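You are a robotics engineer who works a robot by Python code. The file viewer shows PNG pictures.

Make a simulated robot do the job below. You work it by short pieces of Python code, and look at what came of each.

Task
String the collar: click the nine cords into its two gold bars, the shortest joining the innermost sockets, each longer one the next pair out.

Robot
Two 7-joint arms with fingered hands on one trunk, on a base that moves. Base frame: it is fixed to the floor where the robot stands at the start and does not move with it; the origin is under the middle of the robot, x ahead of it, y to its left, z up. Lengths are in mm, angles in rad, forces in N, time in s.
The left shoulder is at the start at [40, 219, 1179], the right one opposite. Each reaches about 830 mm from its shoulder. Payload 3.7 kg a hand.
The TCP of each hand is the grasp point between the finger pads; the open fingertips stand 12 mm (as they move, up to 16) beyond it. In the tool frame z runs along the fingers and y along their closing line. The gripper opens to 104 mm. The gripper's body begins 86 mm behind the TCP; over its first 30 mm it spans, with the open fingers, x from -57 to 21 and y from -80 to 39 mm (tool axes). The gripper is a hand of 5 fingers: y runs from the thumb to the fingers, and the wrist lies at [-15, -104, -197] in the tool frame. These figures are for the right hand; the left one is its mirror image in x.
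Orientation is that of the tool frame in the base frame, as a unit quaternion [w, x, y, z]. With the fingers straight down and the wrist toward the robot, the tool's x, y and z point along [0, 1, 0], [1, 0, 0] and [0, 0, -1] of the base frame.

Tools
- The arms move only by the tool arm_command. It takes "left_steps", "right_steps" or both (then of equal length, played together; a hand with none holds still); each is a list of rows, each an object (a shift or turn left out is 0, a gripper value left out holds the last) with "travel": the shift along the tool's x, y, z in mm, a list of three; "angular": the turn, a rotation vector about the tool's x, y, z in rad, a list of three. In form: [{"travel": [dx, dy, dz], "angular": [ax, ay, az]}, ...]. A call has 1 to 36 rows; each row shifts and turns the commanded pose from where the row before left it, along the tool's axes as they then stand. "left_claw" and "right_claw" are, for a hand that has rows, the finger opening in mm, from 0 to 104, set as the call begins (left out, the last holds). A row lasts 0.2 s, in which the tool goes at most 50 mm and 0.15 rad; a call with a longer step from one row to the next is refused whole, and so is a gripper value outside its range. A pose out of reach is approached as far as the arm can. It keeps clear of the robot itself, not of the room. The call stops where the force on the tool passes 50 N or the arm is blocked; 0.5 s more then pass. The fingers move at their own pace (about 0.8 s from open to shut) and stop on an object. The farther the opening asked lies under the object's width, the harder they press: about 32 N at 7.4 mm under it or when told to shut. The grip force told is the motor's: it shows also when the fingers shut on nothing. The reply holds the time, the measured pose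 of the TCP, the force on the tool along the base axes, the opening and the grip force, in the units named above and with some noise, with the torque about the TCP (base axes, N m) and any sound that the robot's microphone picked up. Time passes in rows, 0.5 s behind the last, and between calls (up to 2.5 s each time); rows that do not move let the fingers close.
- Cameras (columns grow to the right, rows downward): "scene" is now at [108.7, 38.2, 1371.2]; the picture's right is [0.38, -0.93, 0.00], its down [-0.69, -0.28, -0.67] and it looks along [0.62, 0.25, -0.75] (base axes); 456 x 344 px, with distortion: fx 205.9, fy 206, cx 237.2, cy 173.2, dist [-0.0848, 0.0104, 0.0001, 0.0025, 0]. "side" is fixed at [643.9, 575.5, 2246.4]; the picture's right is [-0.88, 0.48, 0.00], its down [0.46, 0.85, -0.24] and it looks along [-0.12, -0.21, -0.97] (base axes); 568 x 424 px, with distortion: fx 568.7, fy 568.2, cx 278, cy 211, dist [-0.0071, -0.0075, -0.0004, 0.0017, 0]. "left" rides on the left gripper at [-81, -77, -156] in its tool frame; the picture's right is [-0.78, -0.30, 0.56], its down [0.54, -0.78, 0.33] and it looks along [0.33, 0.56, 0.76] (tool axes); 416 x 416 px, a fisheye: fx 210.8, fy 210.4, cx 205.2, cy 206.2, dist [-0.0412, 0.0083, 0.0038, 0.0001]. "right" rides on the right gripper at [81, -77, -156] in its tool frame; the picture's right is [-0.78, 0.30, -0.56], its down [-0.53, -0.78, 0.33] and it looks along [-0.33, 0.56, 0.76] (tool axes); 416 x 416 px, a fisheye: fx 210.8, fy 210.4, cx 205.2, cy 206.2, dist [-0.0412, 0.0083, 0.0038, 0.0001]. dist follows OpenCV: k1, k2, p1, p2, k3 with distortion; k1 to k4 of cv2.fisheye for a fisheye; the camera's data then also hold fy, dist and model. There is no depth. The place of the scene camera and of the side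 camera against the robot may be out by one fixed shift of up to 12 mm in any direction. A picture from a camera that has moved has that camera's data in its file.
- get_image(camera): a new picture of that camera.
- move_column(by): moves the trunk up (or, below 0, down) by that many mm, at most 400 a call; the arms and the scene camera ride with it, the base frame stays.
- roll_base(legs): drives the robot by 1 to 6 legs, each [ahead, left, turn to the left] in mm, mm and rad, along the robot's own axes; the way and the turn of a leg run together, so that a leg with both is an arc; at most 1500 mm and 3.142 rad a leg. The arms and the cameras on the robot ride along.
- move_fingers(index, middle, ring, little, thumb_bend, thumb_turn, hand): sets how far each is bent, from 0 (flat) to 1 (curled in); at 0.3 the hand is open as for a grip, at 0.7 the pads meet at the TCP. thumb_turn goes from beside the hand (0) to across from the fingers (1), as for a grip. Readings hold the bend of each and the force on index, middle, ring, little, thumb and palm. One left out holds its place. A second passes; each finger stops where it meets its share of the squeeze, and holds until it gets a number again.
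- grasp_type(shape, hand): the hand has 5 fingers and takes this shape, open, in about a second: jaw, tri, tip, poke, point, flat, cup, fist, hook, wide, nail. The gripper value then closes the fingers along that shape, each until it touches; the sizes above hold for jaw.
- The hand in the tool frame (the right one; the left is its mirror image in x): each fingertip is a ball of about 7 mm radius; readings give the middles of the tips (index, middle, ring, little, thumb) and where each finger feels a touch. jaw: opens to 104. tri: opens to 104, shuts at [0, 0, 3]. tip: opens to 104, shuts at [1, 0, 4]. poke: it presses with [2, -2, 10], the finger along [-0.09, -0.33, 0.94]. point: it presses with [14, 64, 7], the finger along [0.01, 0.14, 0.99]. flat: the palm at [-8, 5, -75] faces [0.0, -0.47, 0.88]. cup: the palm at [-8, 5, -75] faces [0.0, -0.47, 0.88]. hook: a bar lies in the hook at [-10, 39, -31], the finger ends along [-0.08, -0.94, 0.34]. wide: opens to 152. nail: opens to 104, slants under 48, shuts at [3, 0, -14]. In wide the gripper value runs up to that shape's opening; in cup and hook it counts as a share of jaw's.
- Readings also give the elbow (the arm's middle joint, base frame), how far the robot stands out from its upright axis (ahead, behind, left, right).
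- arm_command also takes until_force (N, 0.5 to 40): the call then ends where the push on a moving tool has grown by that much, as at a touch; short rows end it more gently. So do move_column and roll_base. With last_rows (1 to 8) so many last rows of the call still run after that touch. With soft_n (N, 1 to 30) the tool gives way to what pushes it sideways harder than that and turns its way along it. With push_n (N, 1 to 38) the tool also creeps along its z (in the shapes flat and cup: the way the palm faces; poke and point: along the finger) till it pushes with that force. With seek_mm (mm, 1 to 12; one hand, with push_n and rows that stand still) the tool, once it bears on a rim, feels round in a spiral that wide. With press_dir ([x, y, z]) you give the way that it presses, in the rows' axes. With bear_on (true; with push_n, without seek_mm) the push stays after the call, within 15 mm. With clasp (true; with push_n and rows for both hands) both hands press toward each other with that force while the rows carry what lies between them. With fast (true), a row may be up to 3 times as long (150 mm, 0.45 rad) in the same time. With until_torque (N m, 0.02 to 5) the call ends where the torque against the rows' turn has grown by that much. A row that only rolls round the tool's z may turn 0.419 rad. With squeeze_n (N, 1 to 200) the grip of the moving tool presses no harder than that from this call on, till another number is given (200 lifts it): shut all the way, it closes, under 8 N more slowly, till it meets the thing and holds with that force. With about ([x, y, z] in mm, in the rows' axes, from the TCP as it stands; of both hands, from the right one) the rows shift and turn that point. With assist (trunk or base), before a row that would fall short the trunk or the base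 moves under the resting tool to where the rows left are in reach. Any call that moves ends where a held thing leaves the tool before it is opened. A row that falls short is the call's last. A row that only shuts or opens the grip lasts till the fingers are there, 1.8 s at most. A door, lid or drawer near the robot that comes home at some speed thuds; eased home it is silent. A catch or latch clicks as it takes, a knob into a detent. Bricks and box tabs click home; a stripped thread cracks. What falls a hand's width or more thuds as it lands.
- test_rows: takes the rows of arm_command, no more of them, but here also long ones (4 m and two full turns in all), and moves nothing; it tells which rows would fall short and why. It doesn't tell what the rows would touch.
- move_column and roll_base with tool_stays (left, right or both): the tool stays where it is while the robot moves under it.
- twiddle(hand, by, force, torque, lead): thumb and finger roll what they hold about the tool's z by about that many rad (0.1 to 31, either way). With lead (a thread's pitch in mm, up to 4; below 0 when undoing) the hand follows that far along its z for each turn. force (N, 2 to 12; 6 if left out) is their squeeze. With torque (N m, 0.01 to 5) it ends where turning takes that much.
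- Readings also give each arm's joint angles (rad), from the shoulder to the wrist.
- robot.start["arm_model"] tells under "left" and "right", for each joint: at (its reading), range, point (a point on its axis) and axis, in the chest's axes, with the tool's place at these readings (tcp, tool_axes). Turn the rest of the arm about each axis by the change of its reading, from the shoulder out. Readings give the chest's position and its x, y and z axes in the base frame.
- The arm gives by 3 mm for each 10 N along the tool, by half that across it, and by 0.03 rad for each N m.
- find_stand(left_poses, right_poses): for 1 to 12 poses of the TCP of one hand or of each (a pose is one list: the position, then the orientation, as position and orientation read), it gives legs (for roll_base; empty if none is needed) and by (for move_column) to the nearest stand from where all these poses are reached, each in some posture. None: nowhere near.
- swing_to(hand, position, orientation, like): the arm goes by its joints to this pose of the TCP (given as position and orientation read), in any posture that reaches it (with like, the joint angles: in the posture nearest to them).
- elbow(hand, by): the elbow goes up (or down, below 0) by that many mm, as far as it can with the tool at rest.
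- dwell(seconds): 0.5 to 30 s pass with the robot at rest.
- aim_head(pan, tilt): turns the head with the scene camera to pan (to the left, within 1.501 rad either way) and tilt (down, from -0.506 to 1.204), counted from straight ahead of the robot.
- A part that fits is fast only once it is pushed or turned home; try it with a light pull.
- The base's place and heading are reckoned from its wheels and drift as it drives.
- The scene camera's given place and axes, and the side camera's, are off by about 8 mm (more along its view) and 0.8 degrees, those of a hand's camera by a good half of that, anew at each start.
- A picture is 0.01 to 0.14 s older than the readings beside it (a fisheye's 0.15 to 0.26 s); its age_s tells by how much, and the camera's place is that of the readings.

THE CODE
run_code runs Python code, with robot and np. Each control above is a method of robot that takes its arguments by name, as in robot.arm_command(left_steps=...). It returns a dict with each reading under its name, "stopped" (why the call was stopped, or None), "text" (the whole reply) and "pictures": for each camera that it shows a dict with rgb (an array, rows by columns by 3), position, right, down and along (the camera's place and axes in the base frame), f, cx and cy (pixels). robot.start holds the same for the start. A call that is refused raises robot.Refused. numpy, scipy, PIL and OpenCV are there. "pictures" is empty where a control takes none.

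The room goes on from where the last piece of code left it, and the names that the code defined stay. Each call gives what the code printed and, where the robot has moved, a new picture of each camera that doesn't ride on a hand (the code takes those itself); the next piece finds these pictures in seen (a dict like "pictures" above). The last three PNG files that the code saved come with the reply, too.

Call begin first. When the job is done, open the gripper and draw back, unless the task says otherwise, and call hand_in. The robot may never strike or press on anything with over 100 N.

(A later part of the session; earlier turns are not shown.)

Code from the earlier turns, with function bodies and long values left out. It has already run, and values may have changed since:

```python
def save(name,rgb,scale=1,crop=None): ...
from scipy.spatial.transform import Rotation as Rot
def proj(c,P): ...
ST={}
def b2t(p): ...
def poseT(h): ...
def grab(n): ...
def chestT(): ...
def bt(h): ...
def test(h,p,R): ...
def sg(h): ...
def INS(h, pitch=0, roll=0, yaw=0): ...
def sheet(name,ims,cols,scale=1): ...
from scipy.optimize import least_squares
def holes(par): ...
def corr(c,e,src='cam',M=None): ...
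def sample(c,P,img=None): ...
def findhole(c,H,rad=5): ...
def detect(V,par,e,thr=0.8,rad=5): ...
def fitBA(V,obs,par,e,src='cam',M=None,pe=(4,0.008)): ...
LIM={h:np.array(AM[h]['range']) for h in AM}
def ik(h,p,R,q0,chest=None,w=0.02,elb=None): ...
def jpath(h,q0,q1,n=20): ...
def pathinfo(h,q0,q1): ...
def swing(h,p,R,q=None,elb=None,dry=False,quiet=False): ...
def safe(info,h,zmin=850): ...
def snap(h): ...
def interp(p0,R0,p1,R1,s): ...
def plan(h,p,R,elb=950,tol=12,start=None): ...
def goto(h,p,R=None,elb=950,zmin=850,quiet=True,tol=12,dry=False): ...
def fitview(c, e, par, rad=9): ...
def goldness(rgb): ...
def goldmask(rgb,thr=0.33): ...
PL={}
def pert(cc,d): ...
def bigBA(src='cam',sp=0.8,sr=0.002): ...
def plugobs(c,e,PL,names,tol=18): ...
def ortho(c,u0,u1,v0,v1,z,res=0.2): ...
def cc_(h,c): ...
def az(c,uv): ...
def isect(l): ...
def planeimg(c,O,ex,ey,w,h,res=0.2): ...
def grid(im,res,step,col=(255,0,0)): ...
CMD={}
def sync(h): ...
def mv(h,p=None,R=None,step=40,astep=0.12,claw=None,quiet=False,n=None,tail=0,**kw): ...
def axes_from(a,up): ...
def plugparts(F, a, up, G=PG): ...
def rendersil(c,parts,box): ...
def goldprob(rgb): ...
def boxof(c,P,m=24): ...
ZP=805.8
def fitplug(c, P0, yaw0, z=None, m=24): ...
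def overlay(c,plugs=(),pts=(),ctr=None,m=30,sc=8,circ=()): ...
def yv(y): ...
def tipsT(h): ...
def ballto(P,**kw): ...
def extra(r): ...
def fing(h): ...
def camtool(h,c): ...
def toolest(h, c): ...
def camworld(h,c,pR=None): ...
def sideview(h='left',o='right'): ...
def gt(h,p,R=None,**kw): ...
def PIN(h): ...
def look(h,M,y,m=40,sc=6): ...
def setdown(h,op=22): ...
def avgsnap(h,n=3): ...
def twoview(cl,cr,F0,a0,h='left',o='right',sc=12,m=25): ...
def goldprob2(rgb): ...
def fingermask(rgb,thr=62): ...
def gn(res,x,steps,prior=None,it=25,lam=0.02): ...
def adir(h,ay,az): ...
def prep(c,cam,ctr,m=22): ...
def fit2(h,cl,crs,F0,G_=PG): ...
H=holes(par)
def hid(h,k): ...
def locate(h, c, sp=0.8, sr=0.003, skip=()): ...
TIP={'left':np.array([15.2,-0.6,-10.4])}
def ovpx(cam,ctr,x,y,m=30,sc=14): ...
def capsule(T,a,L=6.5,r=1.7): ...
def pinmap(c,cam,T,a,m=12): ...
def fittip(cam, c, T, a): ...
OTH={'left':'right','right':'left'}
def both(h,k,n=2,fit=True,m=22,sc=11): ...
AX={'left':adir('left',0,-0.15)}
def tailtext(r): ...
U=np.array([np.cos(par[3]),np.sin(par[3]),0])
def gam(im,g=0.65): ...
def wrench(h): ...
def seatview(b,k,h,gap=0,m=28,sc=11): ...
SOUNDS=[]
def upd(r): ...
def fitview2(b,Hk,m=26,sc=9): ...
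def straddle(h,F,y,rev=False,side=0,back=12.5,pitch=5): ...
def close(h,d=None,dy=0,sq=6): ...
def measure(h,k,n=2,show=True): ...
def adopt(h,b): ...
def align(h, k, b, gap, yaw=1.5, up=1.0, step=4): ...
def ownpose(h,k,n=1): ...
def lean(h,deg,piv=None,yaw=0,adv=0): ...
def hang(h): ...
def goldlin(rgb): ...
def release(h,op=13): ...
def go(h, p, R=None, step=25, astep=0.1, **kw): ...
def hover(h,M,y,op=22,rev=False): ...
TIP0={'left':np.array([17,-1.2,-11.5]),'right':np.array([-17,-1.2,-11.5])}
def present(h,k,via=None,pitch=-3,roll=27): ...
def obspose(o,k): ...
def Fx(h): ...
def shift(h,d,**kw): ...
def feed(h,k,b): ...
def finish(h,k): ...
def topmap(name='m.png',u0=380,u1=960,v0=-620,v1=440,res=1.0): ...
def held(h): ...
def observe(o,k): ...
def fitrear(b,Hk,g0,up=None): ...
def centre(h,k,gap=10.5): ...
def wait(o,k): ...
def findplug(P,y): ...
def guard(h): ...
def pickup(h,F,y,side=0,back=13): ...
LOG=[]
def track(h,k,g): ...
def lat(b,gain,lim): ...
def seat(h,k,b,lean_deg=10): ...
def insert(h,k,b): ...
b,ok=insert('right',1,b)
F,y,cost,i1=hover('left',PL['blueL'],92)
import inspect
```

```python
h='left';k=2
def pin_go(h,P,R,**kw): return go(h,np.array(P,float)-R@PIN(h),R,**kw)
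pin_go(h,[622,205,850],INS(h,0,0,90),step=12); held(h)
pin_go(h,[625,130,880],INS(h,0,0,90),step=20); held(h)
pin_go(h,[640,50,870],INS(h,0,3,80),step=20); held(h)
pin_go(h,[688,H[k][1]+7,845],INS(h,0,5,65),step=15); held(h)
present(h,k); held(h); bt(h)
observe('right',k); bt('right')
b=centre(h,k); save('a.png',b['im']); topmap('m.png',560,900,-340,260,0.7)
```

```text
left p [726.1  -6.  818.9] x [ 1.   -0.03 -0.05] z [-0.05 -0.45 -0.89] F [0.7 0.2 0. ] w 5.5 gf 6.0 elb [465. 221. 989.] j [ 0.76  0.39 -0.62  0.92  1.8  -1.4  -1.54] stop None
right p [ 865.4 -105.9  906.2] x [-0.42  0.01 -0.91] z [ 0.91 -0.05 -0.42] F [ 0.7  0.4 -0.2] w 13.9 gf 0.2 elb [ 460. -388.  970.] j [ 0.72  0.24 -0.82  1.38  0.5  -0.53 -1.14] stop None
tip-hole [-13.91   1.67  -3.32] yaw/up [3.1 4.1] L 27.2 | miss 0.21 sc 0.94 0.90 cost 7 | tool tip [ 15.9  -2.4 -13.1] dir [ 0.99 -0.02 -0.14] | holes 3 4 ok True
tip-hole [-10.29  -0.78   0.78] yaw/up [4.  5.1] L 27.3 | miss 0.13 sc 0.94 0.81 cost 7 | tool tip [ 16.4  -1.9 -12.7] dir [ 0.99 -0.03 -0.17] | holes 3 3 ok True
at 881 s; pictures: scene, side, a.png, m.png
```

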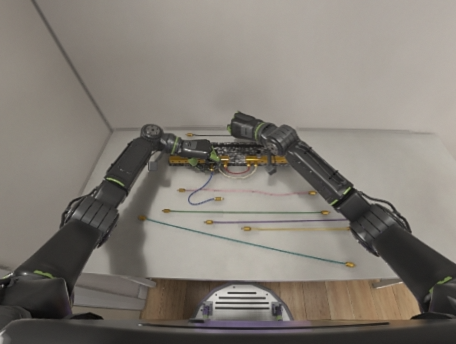

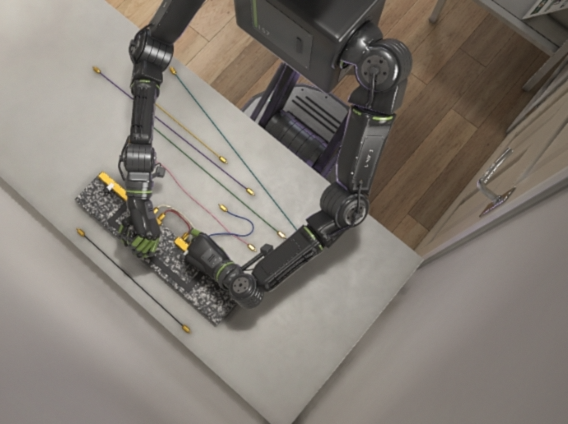

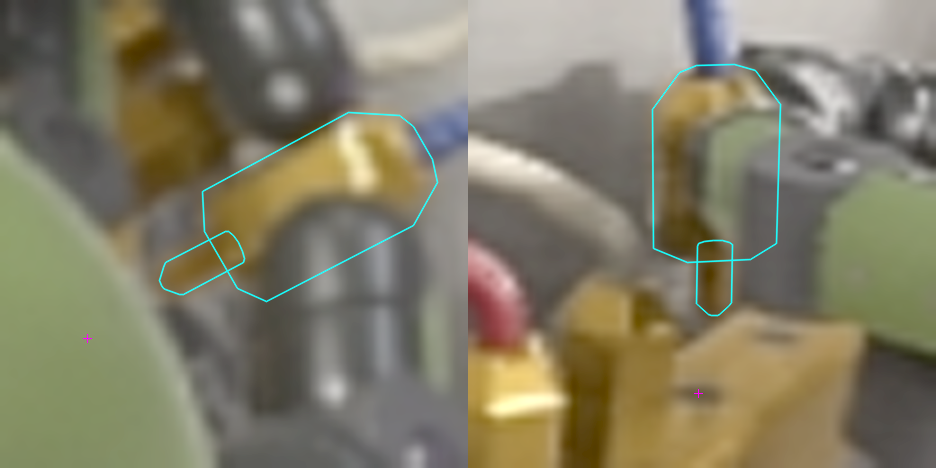

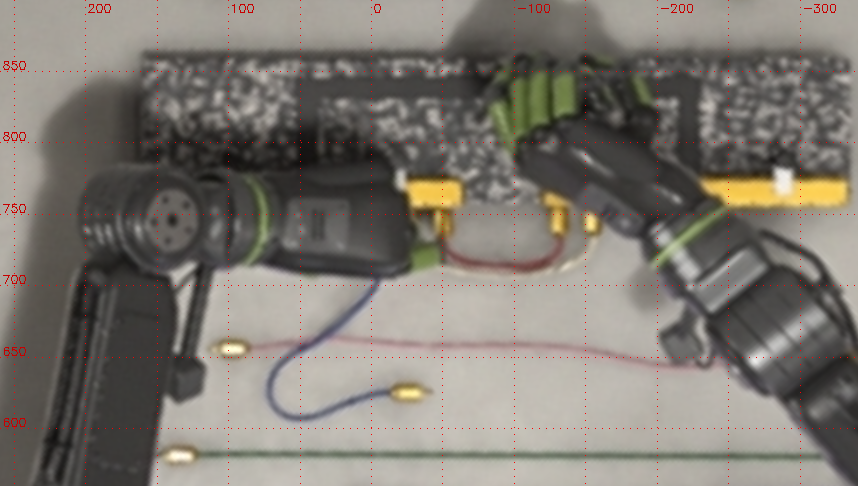

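```python
b,ok=insert(h,k,b); print(ok)
```

```text
before feed [-2.62 -0.03 -0.17]
  depth [ 0.37 -0.09  0.11] F [-2.2  0.3  0. ] T [-0.03  0.   -0.02]
  gap 6.8 (-1.1,-1.7) back 12.2 F -0.8,-0.4,-0.1 n3,2
  gap 6.2 (-1.2,-1.4) back 12.0 F -1.4,-0.8,-1.3 n3,2
  gap 6.0 (-0.7,-1.5) back 11.8 F -1.7,-2.0,0.0 n3,2
  gap 6.0 (-0.4,-0.5) back 11.9 F -0.5,-1.6,-0.6 n3,2
  gap 5.6 (-2.2,-0.5) back 12.1 F -2.9,-1.7,-1.4 n3,2
  gap 4.2 (-1.7,-0.9) back 12.1 F -4.9,-4.0,-0.6 n3,2
  gap 3.9 (-1.6,-0.9) back 12.1 F -4.4,-3.8,-1.1 n3,2
  gap 3.1 (-1.6,-1.2) back 11.9 F -6.3,-3.4,-2.0 n3,2
  gap 3.2 (-2.0,-0.8) back 11.6 F -7.0,-3.1,-1.8 n3,2
  gap 2.6 (-2.0,-0.7) back 11.6 F -9.2,-3.2,-2.2 n3,2
  gap 0.4 (-1.8,-0.7) back 11.8 F -5.4,-3.3,-2.4 n3,2
   SOUND: heard: snap
  gap -0.8 (-2.2,-0.6) back 11.6 F -5.6,-3.0,-3.8 n3,2
hand [ 2.9  6.  26.9] snapped True
home push -6.6 pull F [ 3.2  1.4 -5. ] T [-0.05  0.07  0.01] lever v -3 z 22
released F [ 0.4 -0.3 -0.3] T [-0.02 -0.    0.01] 13.9 None
True
at 913 s; pictures: scene, side, a.png
```

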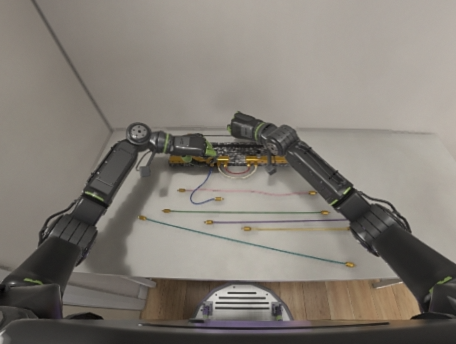

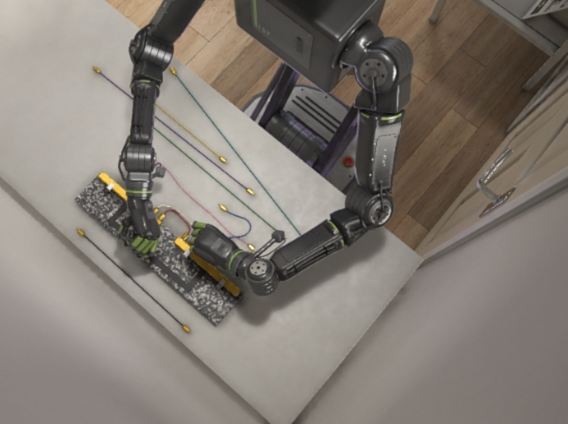

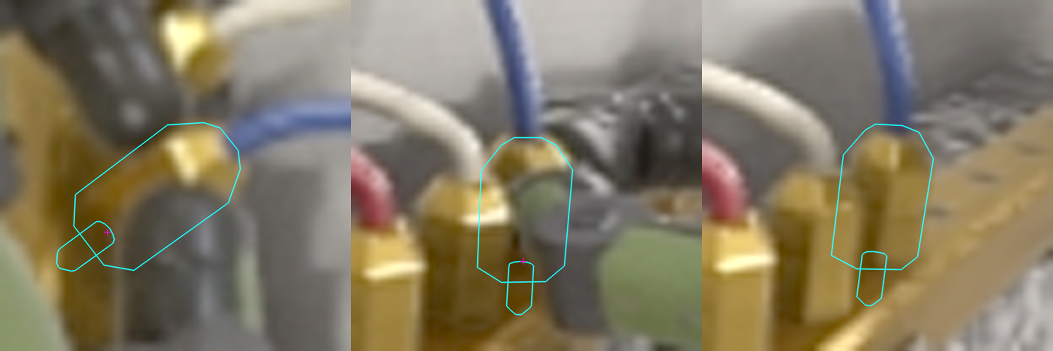

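```python
wait('right',2)
go('left',[735,80,910],INS('left',25,12,5)); go('left',[790,130,935],INS('left',40,0,25))
h='right'
go(h,[770,-200,930],INS(h,35,0,-40)); go(h,[690,-110,890],INS(h,10,0,-80))
M=findplug([626,-26],0)
F,y,cost,i1=hover(h,M,-88,op=20); guard(h); bt(h); save('a.png',i1)
```

```text
side camera plug [627. -24. 806.] off 2.0
hover [625.9 -35.4 805.8] -87.2 0.092 off [-0.8  0.2 -3.8]
right p [607.3 -16.2 830. ] x [-0.04  1.   -0.  ] z [-0.   -0.01 -1.  ] F [-0.4 -0.2  0.7] w 20.0 gf 0.0 elb [ 411. -297.  928.] j [ 0.53 -0.03 -1.12  1.75 -0.1  -1.71  1.06] stop None
at 928 s; pictures: scene, side, a.png
```

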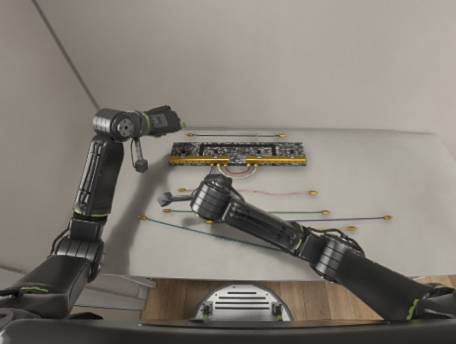

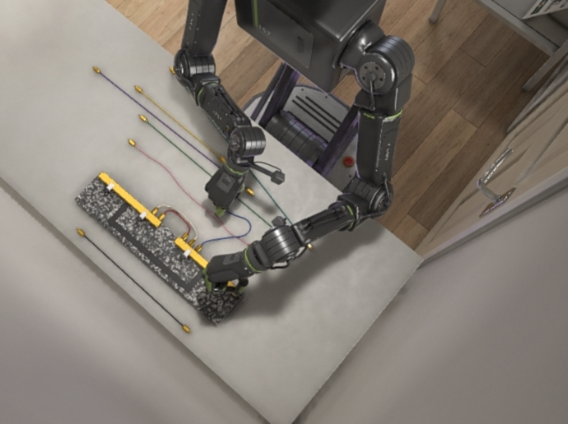

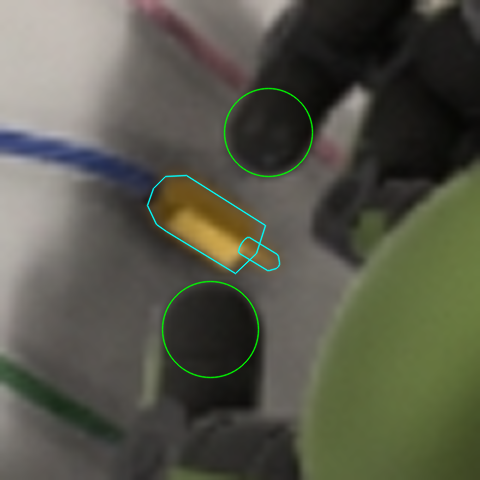

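```python
pickup(h,F,y); bt(h)
```

```text
straddle [626.4 -35.9 805.8] -86.7 0.07 plug off pinch (tool) [ 0.3  0.3 -0. ] z 798.1 None
z at table 793.6 w 6.2 touch [[0.1, 4.8, -8.9], [0.6, -5.6, -9.7]]
right p [626.8 -25.7 803.8] x [-0.06  1.   -0.01] z [ 0.   -0.01 -1.  ] F [-0.2  0.1 -0.2] w 6.2 gf 5.9 elb [ 412. -310.  924.] j [ 0.52  0.   -1.1   1.68 -0.1  -1.59  1.04] stop None
at 937 s; pictures: scene, side, a.png
```

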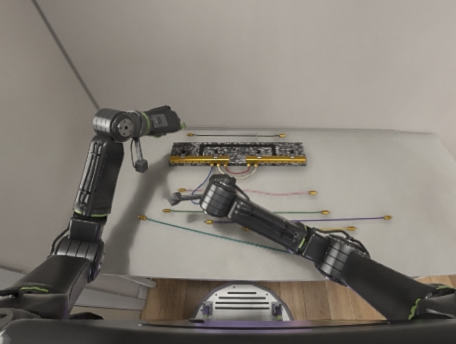

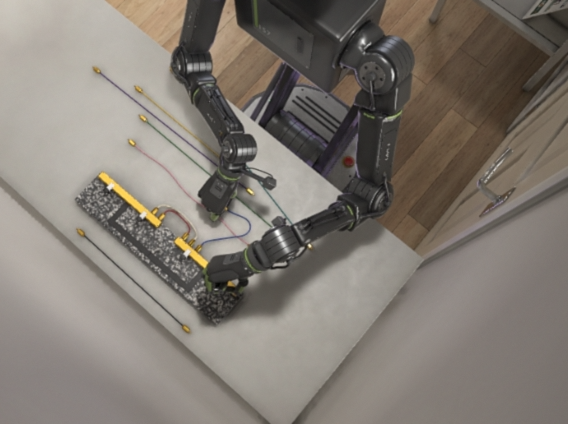

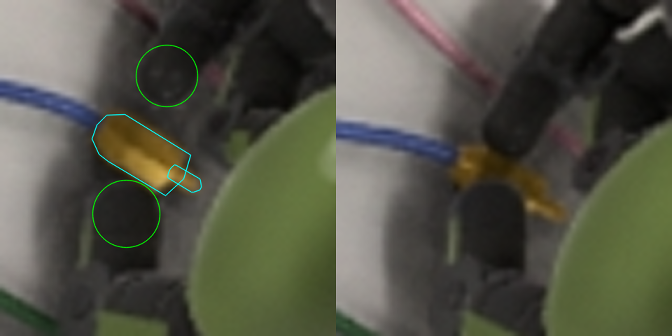

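```python
k=2
pin_go(h,[635,-45,845],INS(h,0,0,-87),step=12); held(h)
pin_go(h,[668,-140,842],INS(h,0,0,-78),step=20); held(h)
pin_go(h,[695,H[9+k][1],838],INS(h,0,5,-55),step=15); held(h)
present(h,k); held(h); bt(h)
observe('left',k); bt('left')
b=centre(h,k); save('a.png',b['im']); topmap('m.png',560,900,-340,260,0.7)
print('own corr',(b['p']-toolest(h,b['c'])[0]).round(2),Rot.from_matrix(b['R']@toolest(h,b['c'])[1].T).as_rotvec().round(4))
```

```text
right p [ 726.8 -166.3  819.5] x [-1.   -0.03  0.05] z [-0.06  0.46 -0.89] F [-0.   0.5 -0.4] w 5.6 gf 6.2 elb [ 476. -428.  995.] j [ 0.81  0.37 -0.79  0.93  1.9  -1.27 -1.51] stop None
left p [870.8 -64.  913.3] x [0.41 0.02 0.91] z [ 0.91  0.05 -0.41] F [ 0.5 -0.5  0.2] w 13.9 gf 0.1 elb [435. 165. 947.] j [ 0.6   0.2  -0.56  1.43  0.65 -0.62 -1.49] stop None
[]
Traceback (most recent call last):
  File "code109", line 6, in <module>
    observe('left',k); bt('left')
    ~~~~~~~^^^^^^^^^^
  File "code94", line 4, in observe
    go(o,p+[-50,-70*s,30],INS(o,55,0,-10*s),step=30); go(o,p,R,tail=2)
                                                      ~~^^^^^^^^^^^^^^
  File "code87", line 16, in go
    if np.linalg.norm(poseT(h)[0]-pi)>7: bt(h); print(tailtext(r)); raise RuntimeError('fell short')
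                                                                    ^^^^^^^^^^^^^^^^^^^^^^^^^^^^^^^^
RuntimeError: fell short
at 952 s; pictures: scene, side
```

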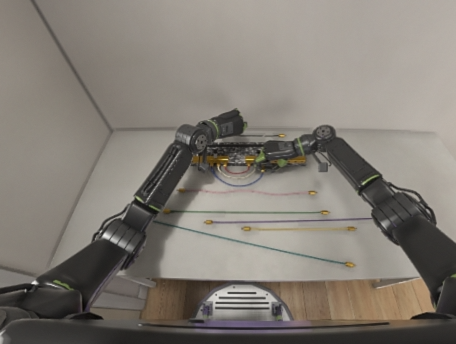

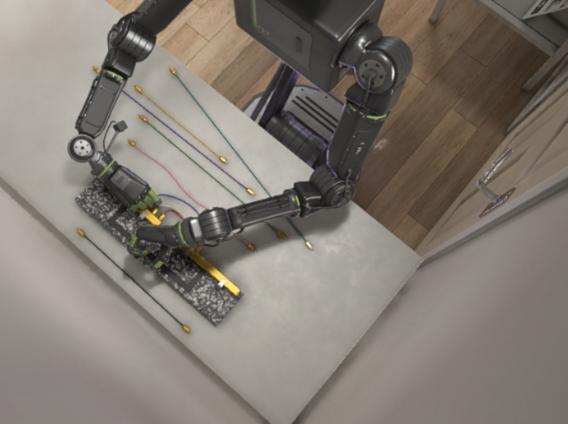

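```python
print(LIM['left'].round(2).tolist()); print(LIM['right'].round(2).tolist())
b=centre(h,k); save('a.png',b['im']); topmap('m.png',560,900,-340,260,0.7)
print('own corr',(b['p']-toolest(h,b['c'])[0]).round(2),Rot.from_matrix(b['R']@toolest(h,b['c'])[1].T).as_rotvec().round(4)); bt('left')
sheet('b.png',[gam(b['c']['rgb']),gam(b['co']['rgb'])],2,1.3)
```

```text
[[-1.15, 2.97], [-0.4, 2.57], [-2.57, 2.57], [0.03, 2.51], [-2.86, 2.86], [-2.01, 2.01], [-3.0, 3.0]]
[[-1.15, 2.97], [-0.4, 2.57], [-2.57, 2.57], [0.03, 2.51], [-2.86, 2.86], [-2.01, 2.01], [-3.0, 3.0]]
tip-hole [-11.42  -2.78  -1.93] yaw/up [-1.4  3.1] L 28.5 | miss 0.22 sc 0.90 0.86 cost 5 | tool tip [-17.3  -2.4 -13.6] dir [-0.99  0.01 -0.12] | holes 4 0 ok True
tip-hole [-11.35   1.67  -0.03] yaw/up [0.5 3.4] L 27.6 | miss 0.29 sc 0.92 0.89 cost 5 | tool tip [-17.1  -1.3 -12.4] dir [-0.99  0.04 -0.11] | holes 4 2 ok True
tip-hole [-9.77 -0.2  -0.13] yaw/up [-1.9  3.6] L 28.0 | miss 0.23 sc 0.89 0.90 cost 5 | tool tip [-17.2  -1.9 -12.9] dir [-0.99  0.01 -0.13] | holes 4 2 ok True
own corr [-0.82  1.09 -0.68] [-0.  0.  0.]
left p [870.8 -64.  913.4] x [0.41 0.02 0.91] z [ 0.91  0.05 -0.41] F [ 0.3 -0.4 -0.2] w 13.9 gf 0.0 elb [435. 165. 947.] j [ 0.6   0.2  -0.55  1.43  0.65 -0.62 -1.49] stop None
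at 957 s; pictures: scene, side, a.png, m.png, b.png
```

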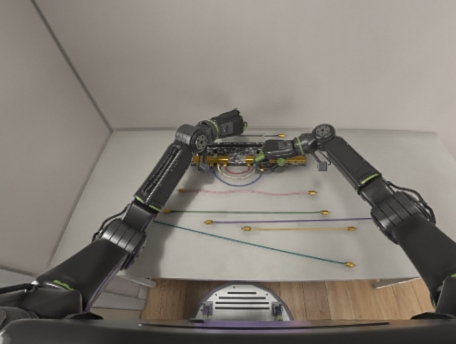

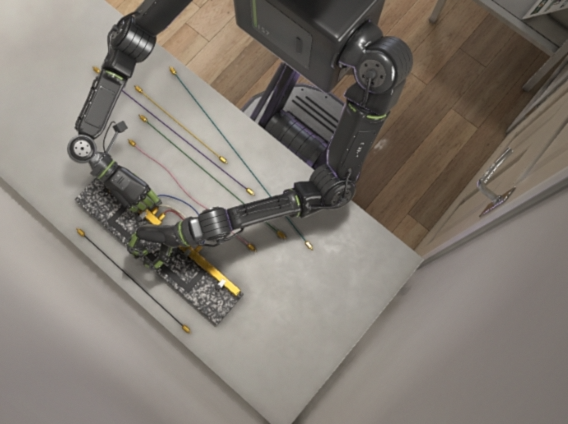

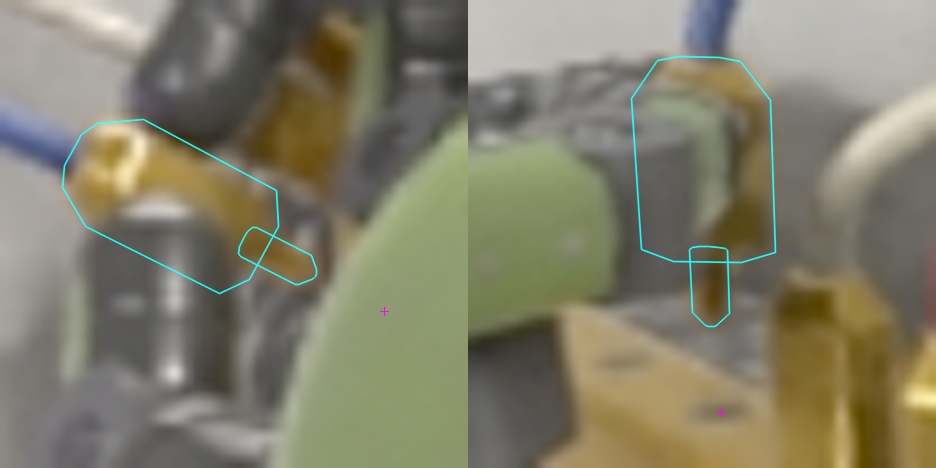

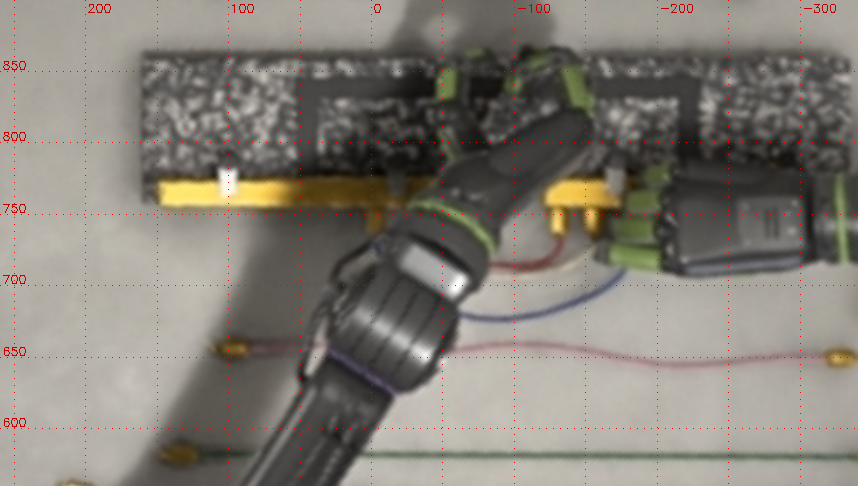

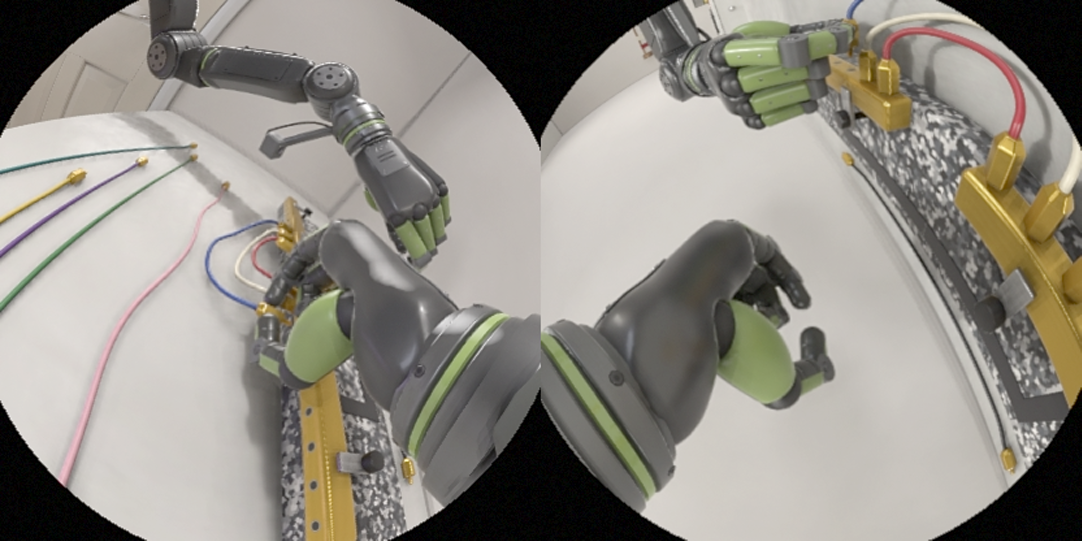

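```python
b,ok=insert(h,k,b); print(ok)
```

```text
before feed [-4.35 -0.14  0.02]
  depth [1.48 0.21 0.13] F [-1.3  0.1  0. ] T [ 0.    0.   -0.02]
  depth [1.53 0.11 0.06] F [-1.6  0.5  0.6] T [-0.01 -0.02 -0.02]
  depth [ 3.05  0.29 -0.49] F [-3.9  1.3  0.3] T [-0.02 -0.06 -0.03] lever v -8 z 14
  gap 5.1 (0.8,-1.8) back 12.1 F -3.1,1.0,1.3 n4,0
  gap 4.9 (-0.1,-1.5) back 11.8 F -2.8,0.5,-1.4 n4,0
  gap 4.9 (-0.4,-1.0) back 11.5 F -2.6,0.6,-0.5 n4,0
  gap 4.8 (0.4,-0.7) back 11.6 F -1.5,-0.6,-1.4 n4,0
  gap 3.8 (-0.2,-0.7) back 12.2 F -3.4,2.1,-2.6 n4,0
  gap 3.0 (0.6,-1.1) back 12.0 F -5.3,0.9,-0.9 n4,0
  gap 3.4 (0.4,-1.2) back 11.5 F -6.3,0.4,-1.7 n4,0
  gap 2.5 (-0.4,-1.0) back 11.5 F -7.8,2.0,-2.3 n4,0
  gap 2.3 (1.4,-1.6) back 11.5 F -8.3,0.9,-2.8 n4,0
  gap 2.2 (1.7,-1.7) back 11.1 F -10.9,1.3,-2.6 n4,0
   SOUND: heard: snap
  gap -1.2 (1.8,-1.1) back 11.2 F -6.8,2.1,-3.3 n4,0
hand [-3.2  5.6 27.1] snapped True
home push -5.7 pull F [ 2.3 -0.2 -3.2] T [-0.    0.04 -0.03]
released F [-0.1 -0.2  0.7] T [ 0.01 -0.02 -0.03] 14.6 None
True
at 989 s; pictures: scene, side, a.png
```

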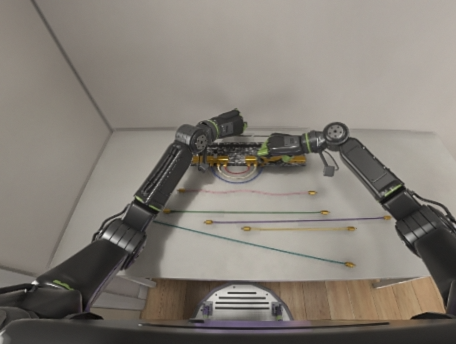

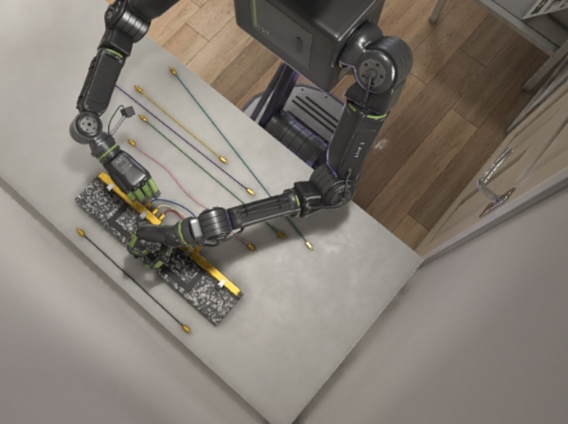

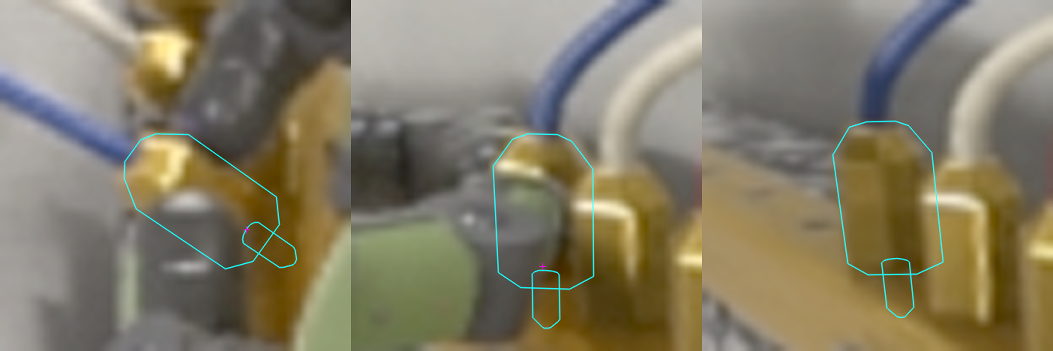

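```python
CORR={'left':[],'right':[]}; OFF={'left':np.array([0.7,-0.15,-1.45]),'right':np.array([-0.82,1.09,-0.68])}; OBSC={}
def locate(h,c,sp=0.8,sr=0.003,skip=(),minn=2,pR=None):
    p,R=toolest(h,c) if pR is None else pR; w=camworld(h,c,(p,R)); obs=[]
    for k in range(18):
        if k in skip or k in FULL: continue
        d=H[k]-w['position']; dist=np.linalg.norm(d); uv=proj(w,H[k])[0]
        if dist>420 or d[0]/dist<0.24 or np.hypot(uv[0]-207,uv[1]-207)>220 or uv.min()<6 or uv.max()>410: continue
        P,s=findhole(w,H[k],4)
        if s>0.72: obs.append((k,proj(w,P)[0],s,P-H[k]))
    if obs:
        med=np.median([x[3] for x in obs],0); obs=[x for x in obs if np.linalg.norm(x[3]-med)<2]
    if len(obs)<minn: return p,R,[],0
    K=[x[0] for x in obs]; UV=np.array([x[1] for x in obs])
    def mk(x): return p+x[:3],Rot.from_rotvec(x[3:]).as_matrix()@R
    def res(x): return np.r_[((proj(camworld(h,c,mk(x)),H[K])-UV)/0.12).ravel(),x[:3]/sp,x[3:]/sr]
    s=least_squares(res,np.zeros(6),loss='soft_l1',x_scale=[1,1,1,.003,.003,.003])
    return (*mk(s.x),K,res(s.x)[:-6].std()*0.12)
FULL={0,1,2,9,10,11}
def locown(h,c,k):
    p0,R0=toolest(h,c); p,R,K,rms=locate(h,c,pR=(p0+OFF[h],R0),minn=1)
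    if len(K)>=1: CORR[h].append((k,len(K),(p+R@TIP[h])-(p0+R0@TIP[h]),(p+R@TIP[h]),CMD[h][0]+CMD[h][1]@TIP[h],b2t(ST[h+'_contact_force'])))
    return p,R,K,rms
def locobs(o,co,fresh):
    if not fresh and o in OBSC: return OBSC[o]
    r=locate(o,co,minn=1)
    if r[2] or o not in OBSC: OBSC[o]=r
    return OBSC[o]
def ownpose(h,k,n=1):
    c=avgsnap(h,n); p,R,K,rms=locown(h,c,k); d=p+R@TIP[h]-H[hid(h,k)]; return d,dict(c=c,p=p,R=R,K=K)
src=inspect.getsource(measure).replace("p,R,K,rms=locate(h,c); po_,Ro_,Ko,rmo=locate(o,co)","p,R,K,rms=locown(h,c,k); po_,Ro_,Ko,rmo=locobs(o,co,True)"); exec(src); SRC={'measure':src}
src=inspect.getsource(track).replace("p,R,K,rms=locate(h,c); po_,Ro_,Ko,rmo=locate(o,co)","p,R,K,rms=locown(h,c,k); po_,Ro_,Ko,rmo=locobs(o,co,False)"); exec(src); SRC['track']=src
src=inspect.getsource(finish).replace("locate(o,co)","locobs(o,co,False)").replace("    release(h)\n","    release(h); FULL.add(hid(h,k))\n"); exec(src); SRC['finish']=src
def go(h,p,R=None,step=25,astep=0.1,tol=7,**kw):
    p0,R0=CMD[h]; p=np.array(p,float); R=R0 if R is None else R
    N=int(max(1,np.ceil(np.linalg.norm(p-p0)/90),np.ceil(np.linalg.norm(Rot.from_matrix(R0.T@R).as_rotvec())/0.45)))
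    for i in range(1,N+1):
        pi,Ri=interp(p0,R0,p,R,i/N); r=mv(h,pi,Ri,step=step,astep=astep,quiet=True,**kw)
        if r['stopped']: raise RuntimeError(r['stopped'])
        if np.linalg.norm(poseT(h)[0]-pi)>tol: bt(h); print(tailtext(r)); raise RuntimeError('fell short')
        guard(h)
    return r
def observe(o,k):
    p,R=obspose(o,k); s=sg(o); OBSC.pop(o,None)
    go(o,p+[-50,-70*s,30],INS(o,55,0,-10*s),step=30,tol=12); go(o,p,R,tail=2,tol=12)
def wait(o,k):
    p,R=obspose(o,k); s=sg(o); go(o,p+[-50,-70*s,30],INS(o,55,0,-10*s),step=30,tol=12)
wait('left',2); go('left',[800,90,930],INS('left',40,0,30),tol=12)
h='right'
go(h,[700,-250,890],INS(h,10,10,-35)); go(h,[600,-380,880],INS(h,0,0,-85)); bt(h)
M=findplug([527,-424],0)
F,y,cost,i1=hover(h,M,-90,op=20); guard(h); bt(h); save('a.png',i1)
```

```text
right p [ 600.6 -379.6  880.8] x [-0.09  1.   -0.01] z [-0.   -0.01 -1.  ] F [-0.1  0.2  0.9] w 14.6 gf 0.0 elb [ 270. -561.  986.] j [ 0.01  0.85 -0.15  2.3   0.59 -1.39  0.54] stop None
side camera plug [ 527. -421.  806.] off 3.0
hover [ 525.6 -431.7  805.8] -91.1 0.161 off [-0.2 -1.5  2.8]
right p [ 508.1 -413.7  836.2] x [-0.01  1.   -0.  ] z [-0. -0. -1.] F [-0.2 -0.2  0.1] w 19.3 gf 0.0 elb [ 143. -564. 1010.] j [-0.59  0.83  0.16  2.44  0.44 -1.15  0.57] stop None
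at 1002 s; pictures: scene, side, a.png
```

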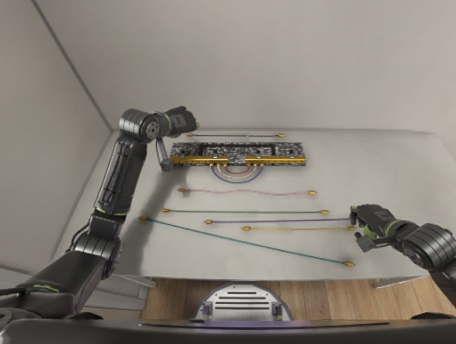

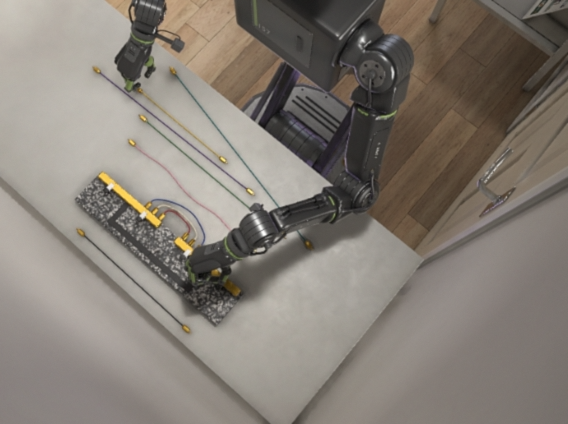

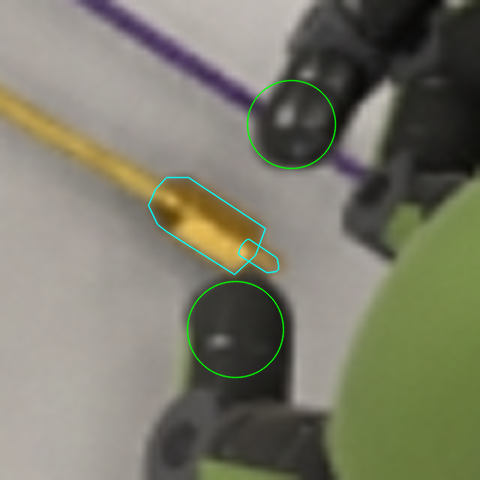

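```python
pickup(h,F,y); bt(h)
```

```text
straddle [ 525.8 -431.5  805.8] -90.4 0.117 plug off pinch (tool) [0.2 1.2 0. ] z 798.8 None
z at table 793.0 w 5.2 touch [[1.4, 3.5, -8.9], [2.3, -7.2, -9.7]]
right p [ 526.9 -421.2  804. ] x [ 0.01  1.   -0.  ] z [-0. -0. -1.] F [ 1.2  0.5 -0.3] w 5.2 gf 5.9 elb [ 153. -555.  994.] j [-0.52  0.8   0.07  2.31  0.4  -1.08  0.54] stop None
at 1011 s; pictures: scene, side, a.png
```

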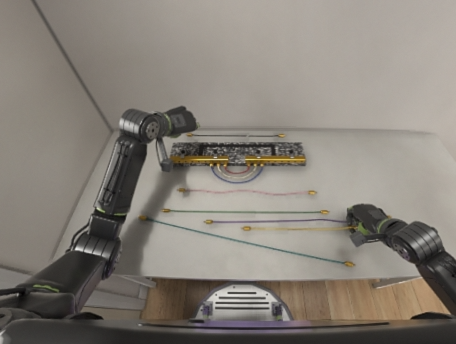

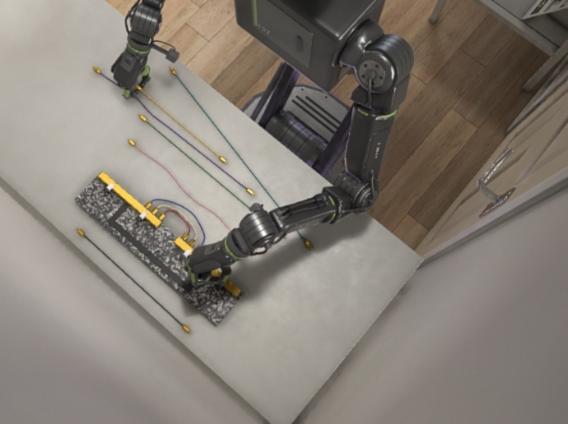

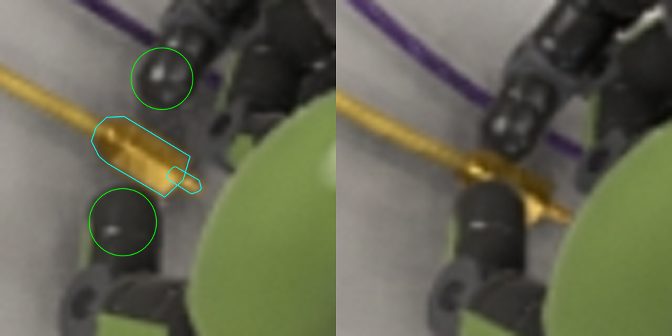

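```python
k=3
pin_go(h,[535,-400,848],INS(h,0,0,-90),step=12); held(h)
pin_go(h,[580,-335,900],INS(h,0,0,-85),step=20); held(h)
pin_go(h,[655,-250,890],INS(h,0,0,-70),step=20); held(h)
pin_go(h,[695,H[9+k][1]-5,845],INS(h,0,5,-55),step=15); held(h)
present(h,k); held(h); bt(h)
observe('left',k); bt('left')
b=centre(h,k); save('a.png',b['im']); topmap('m.png',480,900,-480,260,0.8)
print([np.round(x[2],2) for x in CORR[h]])
```

```text
right p [ 728.  -190.   818.7] x [-1.   -0.02  0.05] z [-0.05  0.45 -0.89] F [0.  0.6 0.1] w 5.5 gf 6.5 elb [ 463. -417.  983.] j [ 0.74  0.33 -0.56  0.92  1.72 -1.4  -1.5 ] stop None
left p [867.2 -88.2 906.4] x [0.43 0.02 0.9 ] z [ 0.9   0.05 -0.43] F [ 0.4 -0.4 -0.4] w 13.9 gf 0.2 elb [445. 166. 954.] j [ 0.64  0.21 -0.67  1.4   0.59 -0.58 -1.35] stop None
tip-hole [-10.1   -3.15  -2.1 ] yaw/up [-2.   5.8] L 28.2 | miss 0.30 sc 0.93 0.87 cost 4 | tool tip [-18.4  -1.7 -13.3] dir [-0.99  0.02 -0.16] | holes 3 2 ok True
tip-hole [-11.     1.02   0.92] yaw/up [-2.9  4.9] L 28.5 | miss 0.05 sc 0.94 0.90 cost 3 | tool tip [-18.2  -1.4 -13.3] dir [-0.99  0.   -0.15] | holes 3 2 ok True
[array([-0.37,  1.12, -1.34]), array([-0.18,  0.94, -0.36])]
at 1032 s; pictures: scene, side, a.png, m.png
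```

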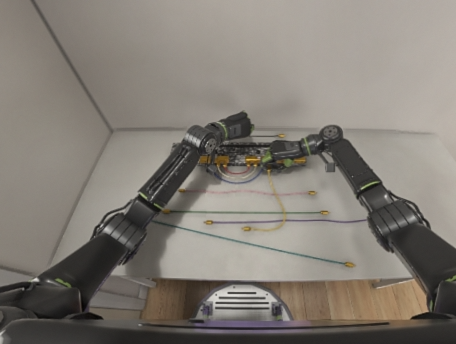

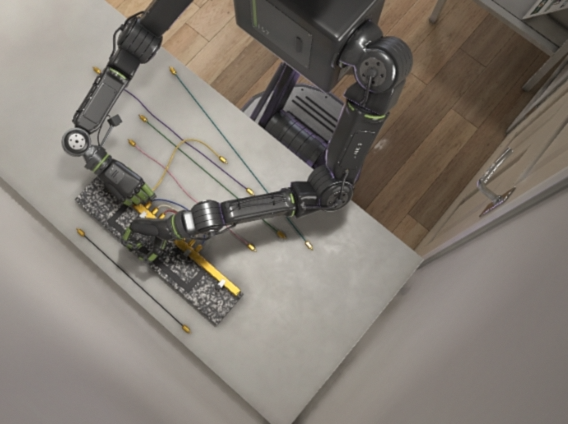

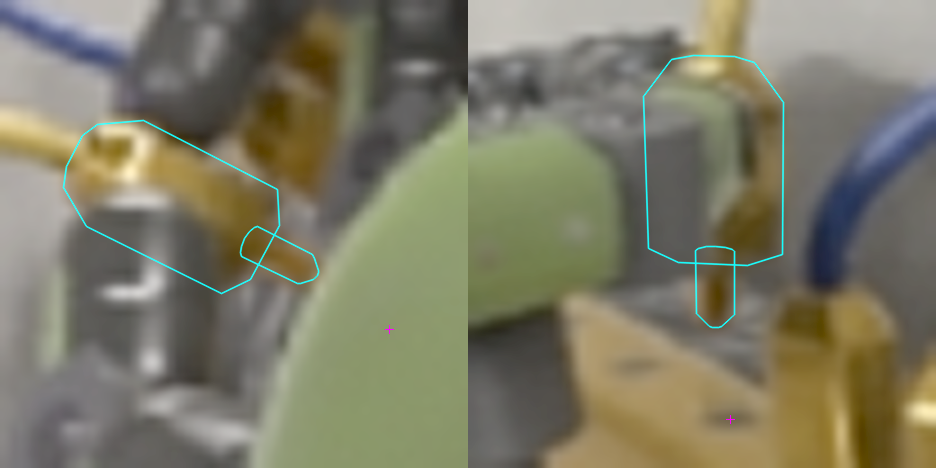

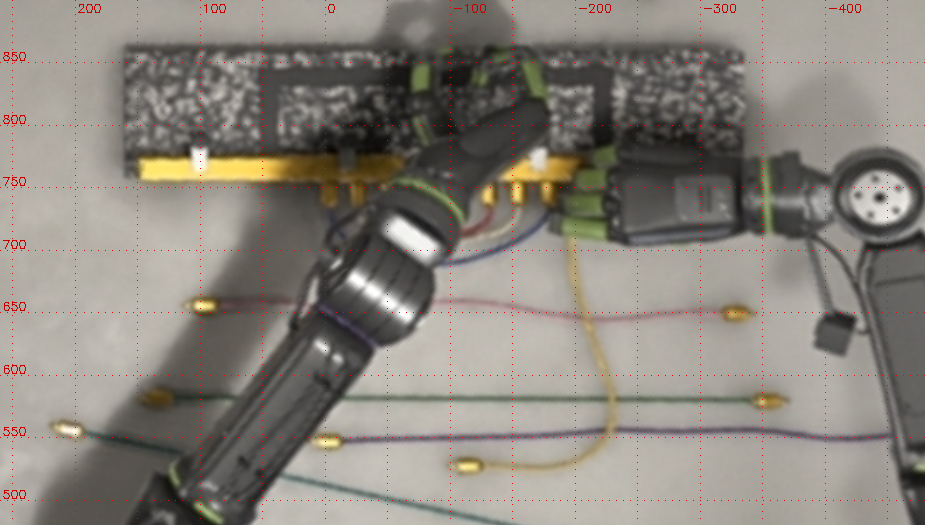

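```python
b,ok=insert(h,k,b); print(ok); print(np.round([x[2] for x in CORR[h]],1).tolist())
```

```text
before feed [-2.98  0.76  0.22]
  depth [ 0.67 -0.48  0.23] F [-0.9  1.4  0.7] T [ 0.    0.   -0.03]
  depth [ 1.61 -0.61 -0.17] F [-1.5  1.3 -0.2] T [-0.02 -0.06  0.01]
  depth [ 2.65 -0.87 -0.61] F [-2.3  1.6 -0.1] T [-0.03 -0.05 -0.01]
  gap 6.3 (-0.6,-2.4) back 12.3 F -2.2,1.0,0.9 n3,2
  gap 7.0 (-0.9,-2.4) back 11.4 F -1.6,0.8,-0.6 n3,2
  gap 6.4 (0.2,-1.8) back 11.5 F -3.5,0.9,-1.0 n3,2
  gap 6.3 (0.2,-1.1) back 11.2 F -3.3,0.6,0.0 n3,2
  gap 5.8 (-0.4,-1.8) back 11.6 F -3.7,0.9,-2.0 n4,2
  gap 4.7 (0.8,-1.6) back 11.8 F -5.4,0.7,-2.5 n3,2
  gap 4.6 (0.6,-1.6) back 11.5 F -6.6,0.0,-2.3 n3,2
  gap 3.7 (0.6,-1.5) back 11.7 F -8.6,0.0,-2.9 n3,2
  gap 2.7 (1.6,-1.5) back 11.7 F -10.6,1.1,-3.3 n3,2
  gap 0.5 (1.6,-1.1) back 11.6 F -8.4,1.3,-2.3 n3,2
   SOUND: heard: snap
  gap -1.2 (1.9,-1.1) back 12.4 F -9.1,2.4,-2.8 n3,2
hand [-3.2  6.1 27. ] snapped True
home push -9.3 pull F [ 2.4  0.8 -2.3] T [-0.    0.08 -0.01]
released F [-0.1 -0.4  0.3] T [-0.01 -0.01 -0.02] 13.4 None
True
[[-0.4, 1.1, -1.3], [-0.2, 0.9, -0.4], [-0.5, -0.6, 0.0], [0.2, 0.1, 0.4], [-0.1, 0.8, -0.5], [-0.4, 0.8, -0.1], [0.0, 0.4, 0.0], [-0.6, 0.3, -0.3], [-0.5, 0.4, -0.3], [0.0, 1.0, 0.1], [-0.1, 0.9, -0.5], [-0.3, -0.0, -0.8], [-0.7, 0.6, -0.8], [-1.1, 0.4, -1.4], [-0.6, -0.4, -1.1], [-0.3, 1.1, -0.7], [-1.2, 0.9, -1.2], [-0.1, 0.3, 0.1], [0.6, 0.5, -0.9]]
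at 1067 s; pictures: scene, side, a.png
```

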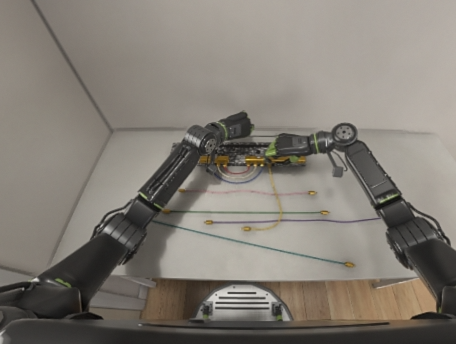

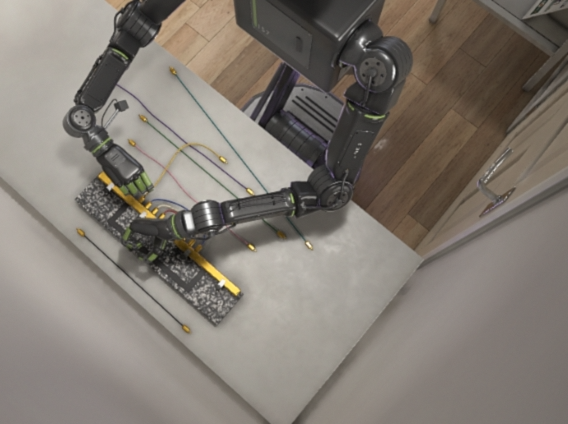

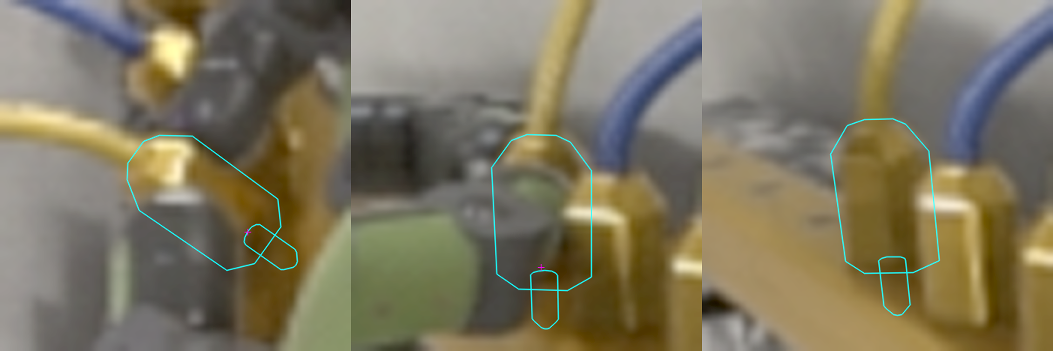

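```python
OFF['right']=np.array([-0.3,0.5,-0.5])
wait('left',3); go('left',[780,40,925],INS('left',35,0,35),tol=12)
go('right',[735,-270,910],INS('right',25,12,-5)); go('right',[790,-310,935],INS('right',40,0,-25))
h='left'
go(h,[680,-20,890],INS(h,10,0,80)); bt(h)
Rg=INS(h,0,0,90); pt=np.array([528,-113,ZP])-Rg@(PIN(h)+np.array([12,19,42]))
print(ik(h,pt,Rg,ST['left_joint angles'],elb=950)); print(ST['stands out'],chestT()[0],ST['trunk travel left (down, up)'])
print(test(h,pt,Rg))
```

```text
left p [680.  -19.7 888.8] x [0.17 0.97 0.17] z [ 0.03  0.17 -0.99] F [-0.3 -0.2 -0.4] w 13.9 gf 0.0 elb [408. 168. 929.] j [ 0.51  0.22 -0.67  1.98  0.05 -1.74  0.46] stop None
(array([ 0.64,  0.26, -1.47,  2.19,  0.03, -1.93,  1.48]), np.float64(0.00011136254251301983), array([[ 246.  ,   40.73, 1197.12],
       [ 245.89,  109.33, 1197.36],
       [ 301.  ,  134.25, 1123.95],
       [ 434.41,  173.36,  949.62],
       [ 433.08,   78.98,  965.96],
       [ 404.46, -107.  , 1031.07],
       [ 437.6 , -106.98,  987.19]]))
[611.0, 319.0, 344.0, 483.0] [ 207.77 -107.61 1196.2 ] [-433.0, 38.0]
every row is in reach
left fingertips at the last pose, as now bent (base frame): [[532.0, 75.0, 848.0], [511.0, 80.0, 882.0], [502.0, 94.0, 889.0], [497.0, 103.0, 896.0], [504.0, 66.0, 849.0]]
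at 1077 s; pictures: scene, side
```

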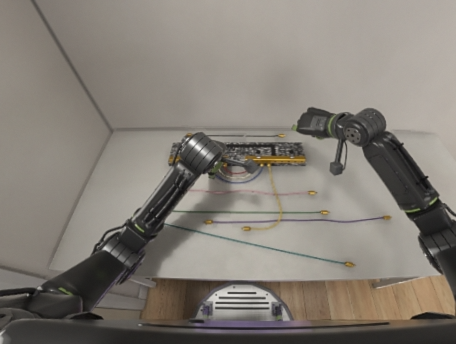

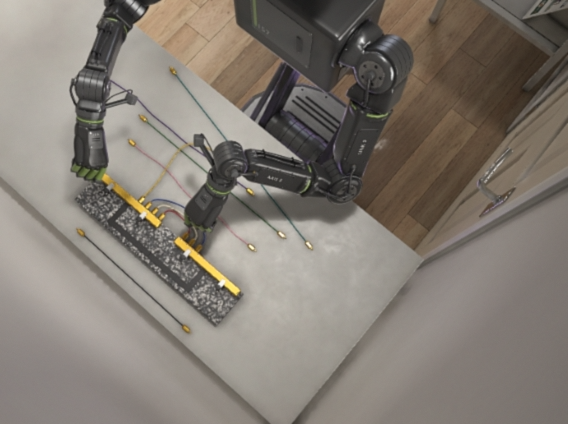

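```python
go(h,[590,-90,860],INS(h,0,0,90))
F,y,cost,i1=hover(h,np.array([528,-113,ZP]),90,op=20); guard(h); bt(h); save('a.png',i1)
```

```text
hover [ 529.6 -107.3  805.8] 90.0 0.121 off [-0.5  1.8  0. ]
left p [ 507.6 -119.5  833.8] x [-0.  1. -0.] z [-0.01 -0.   -1.  ] F [-0.3 -0.2 -1. ] w 19.2 gf 0.0 elb [381. 159. 913.] j [ 0.42  0.22 -1.28  2.19 -0.16 -1.92  1.23] stop None
at 1082 s; pictures: scene, side, a.png
```

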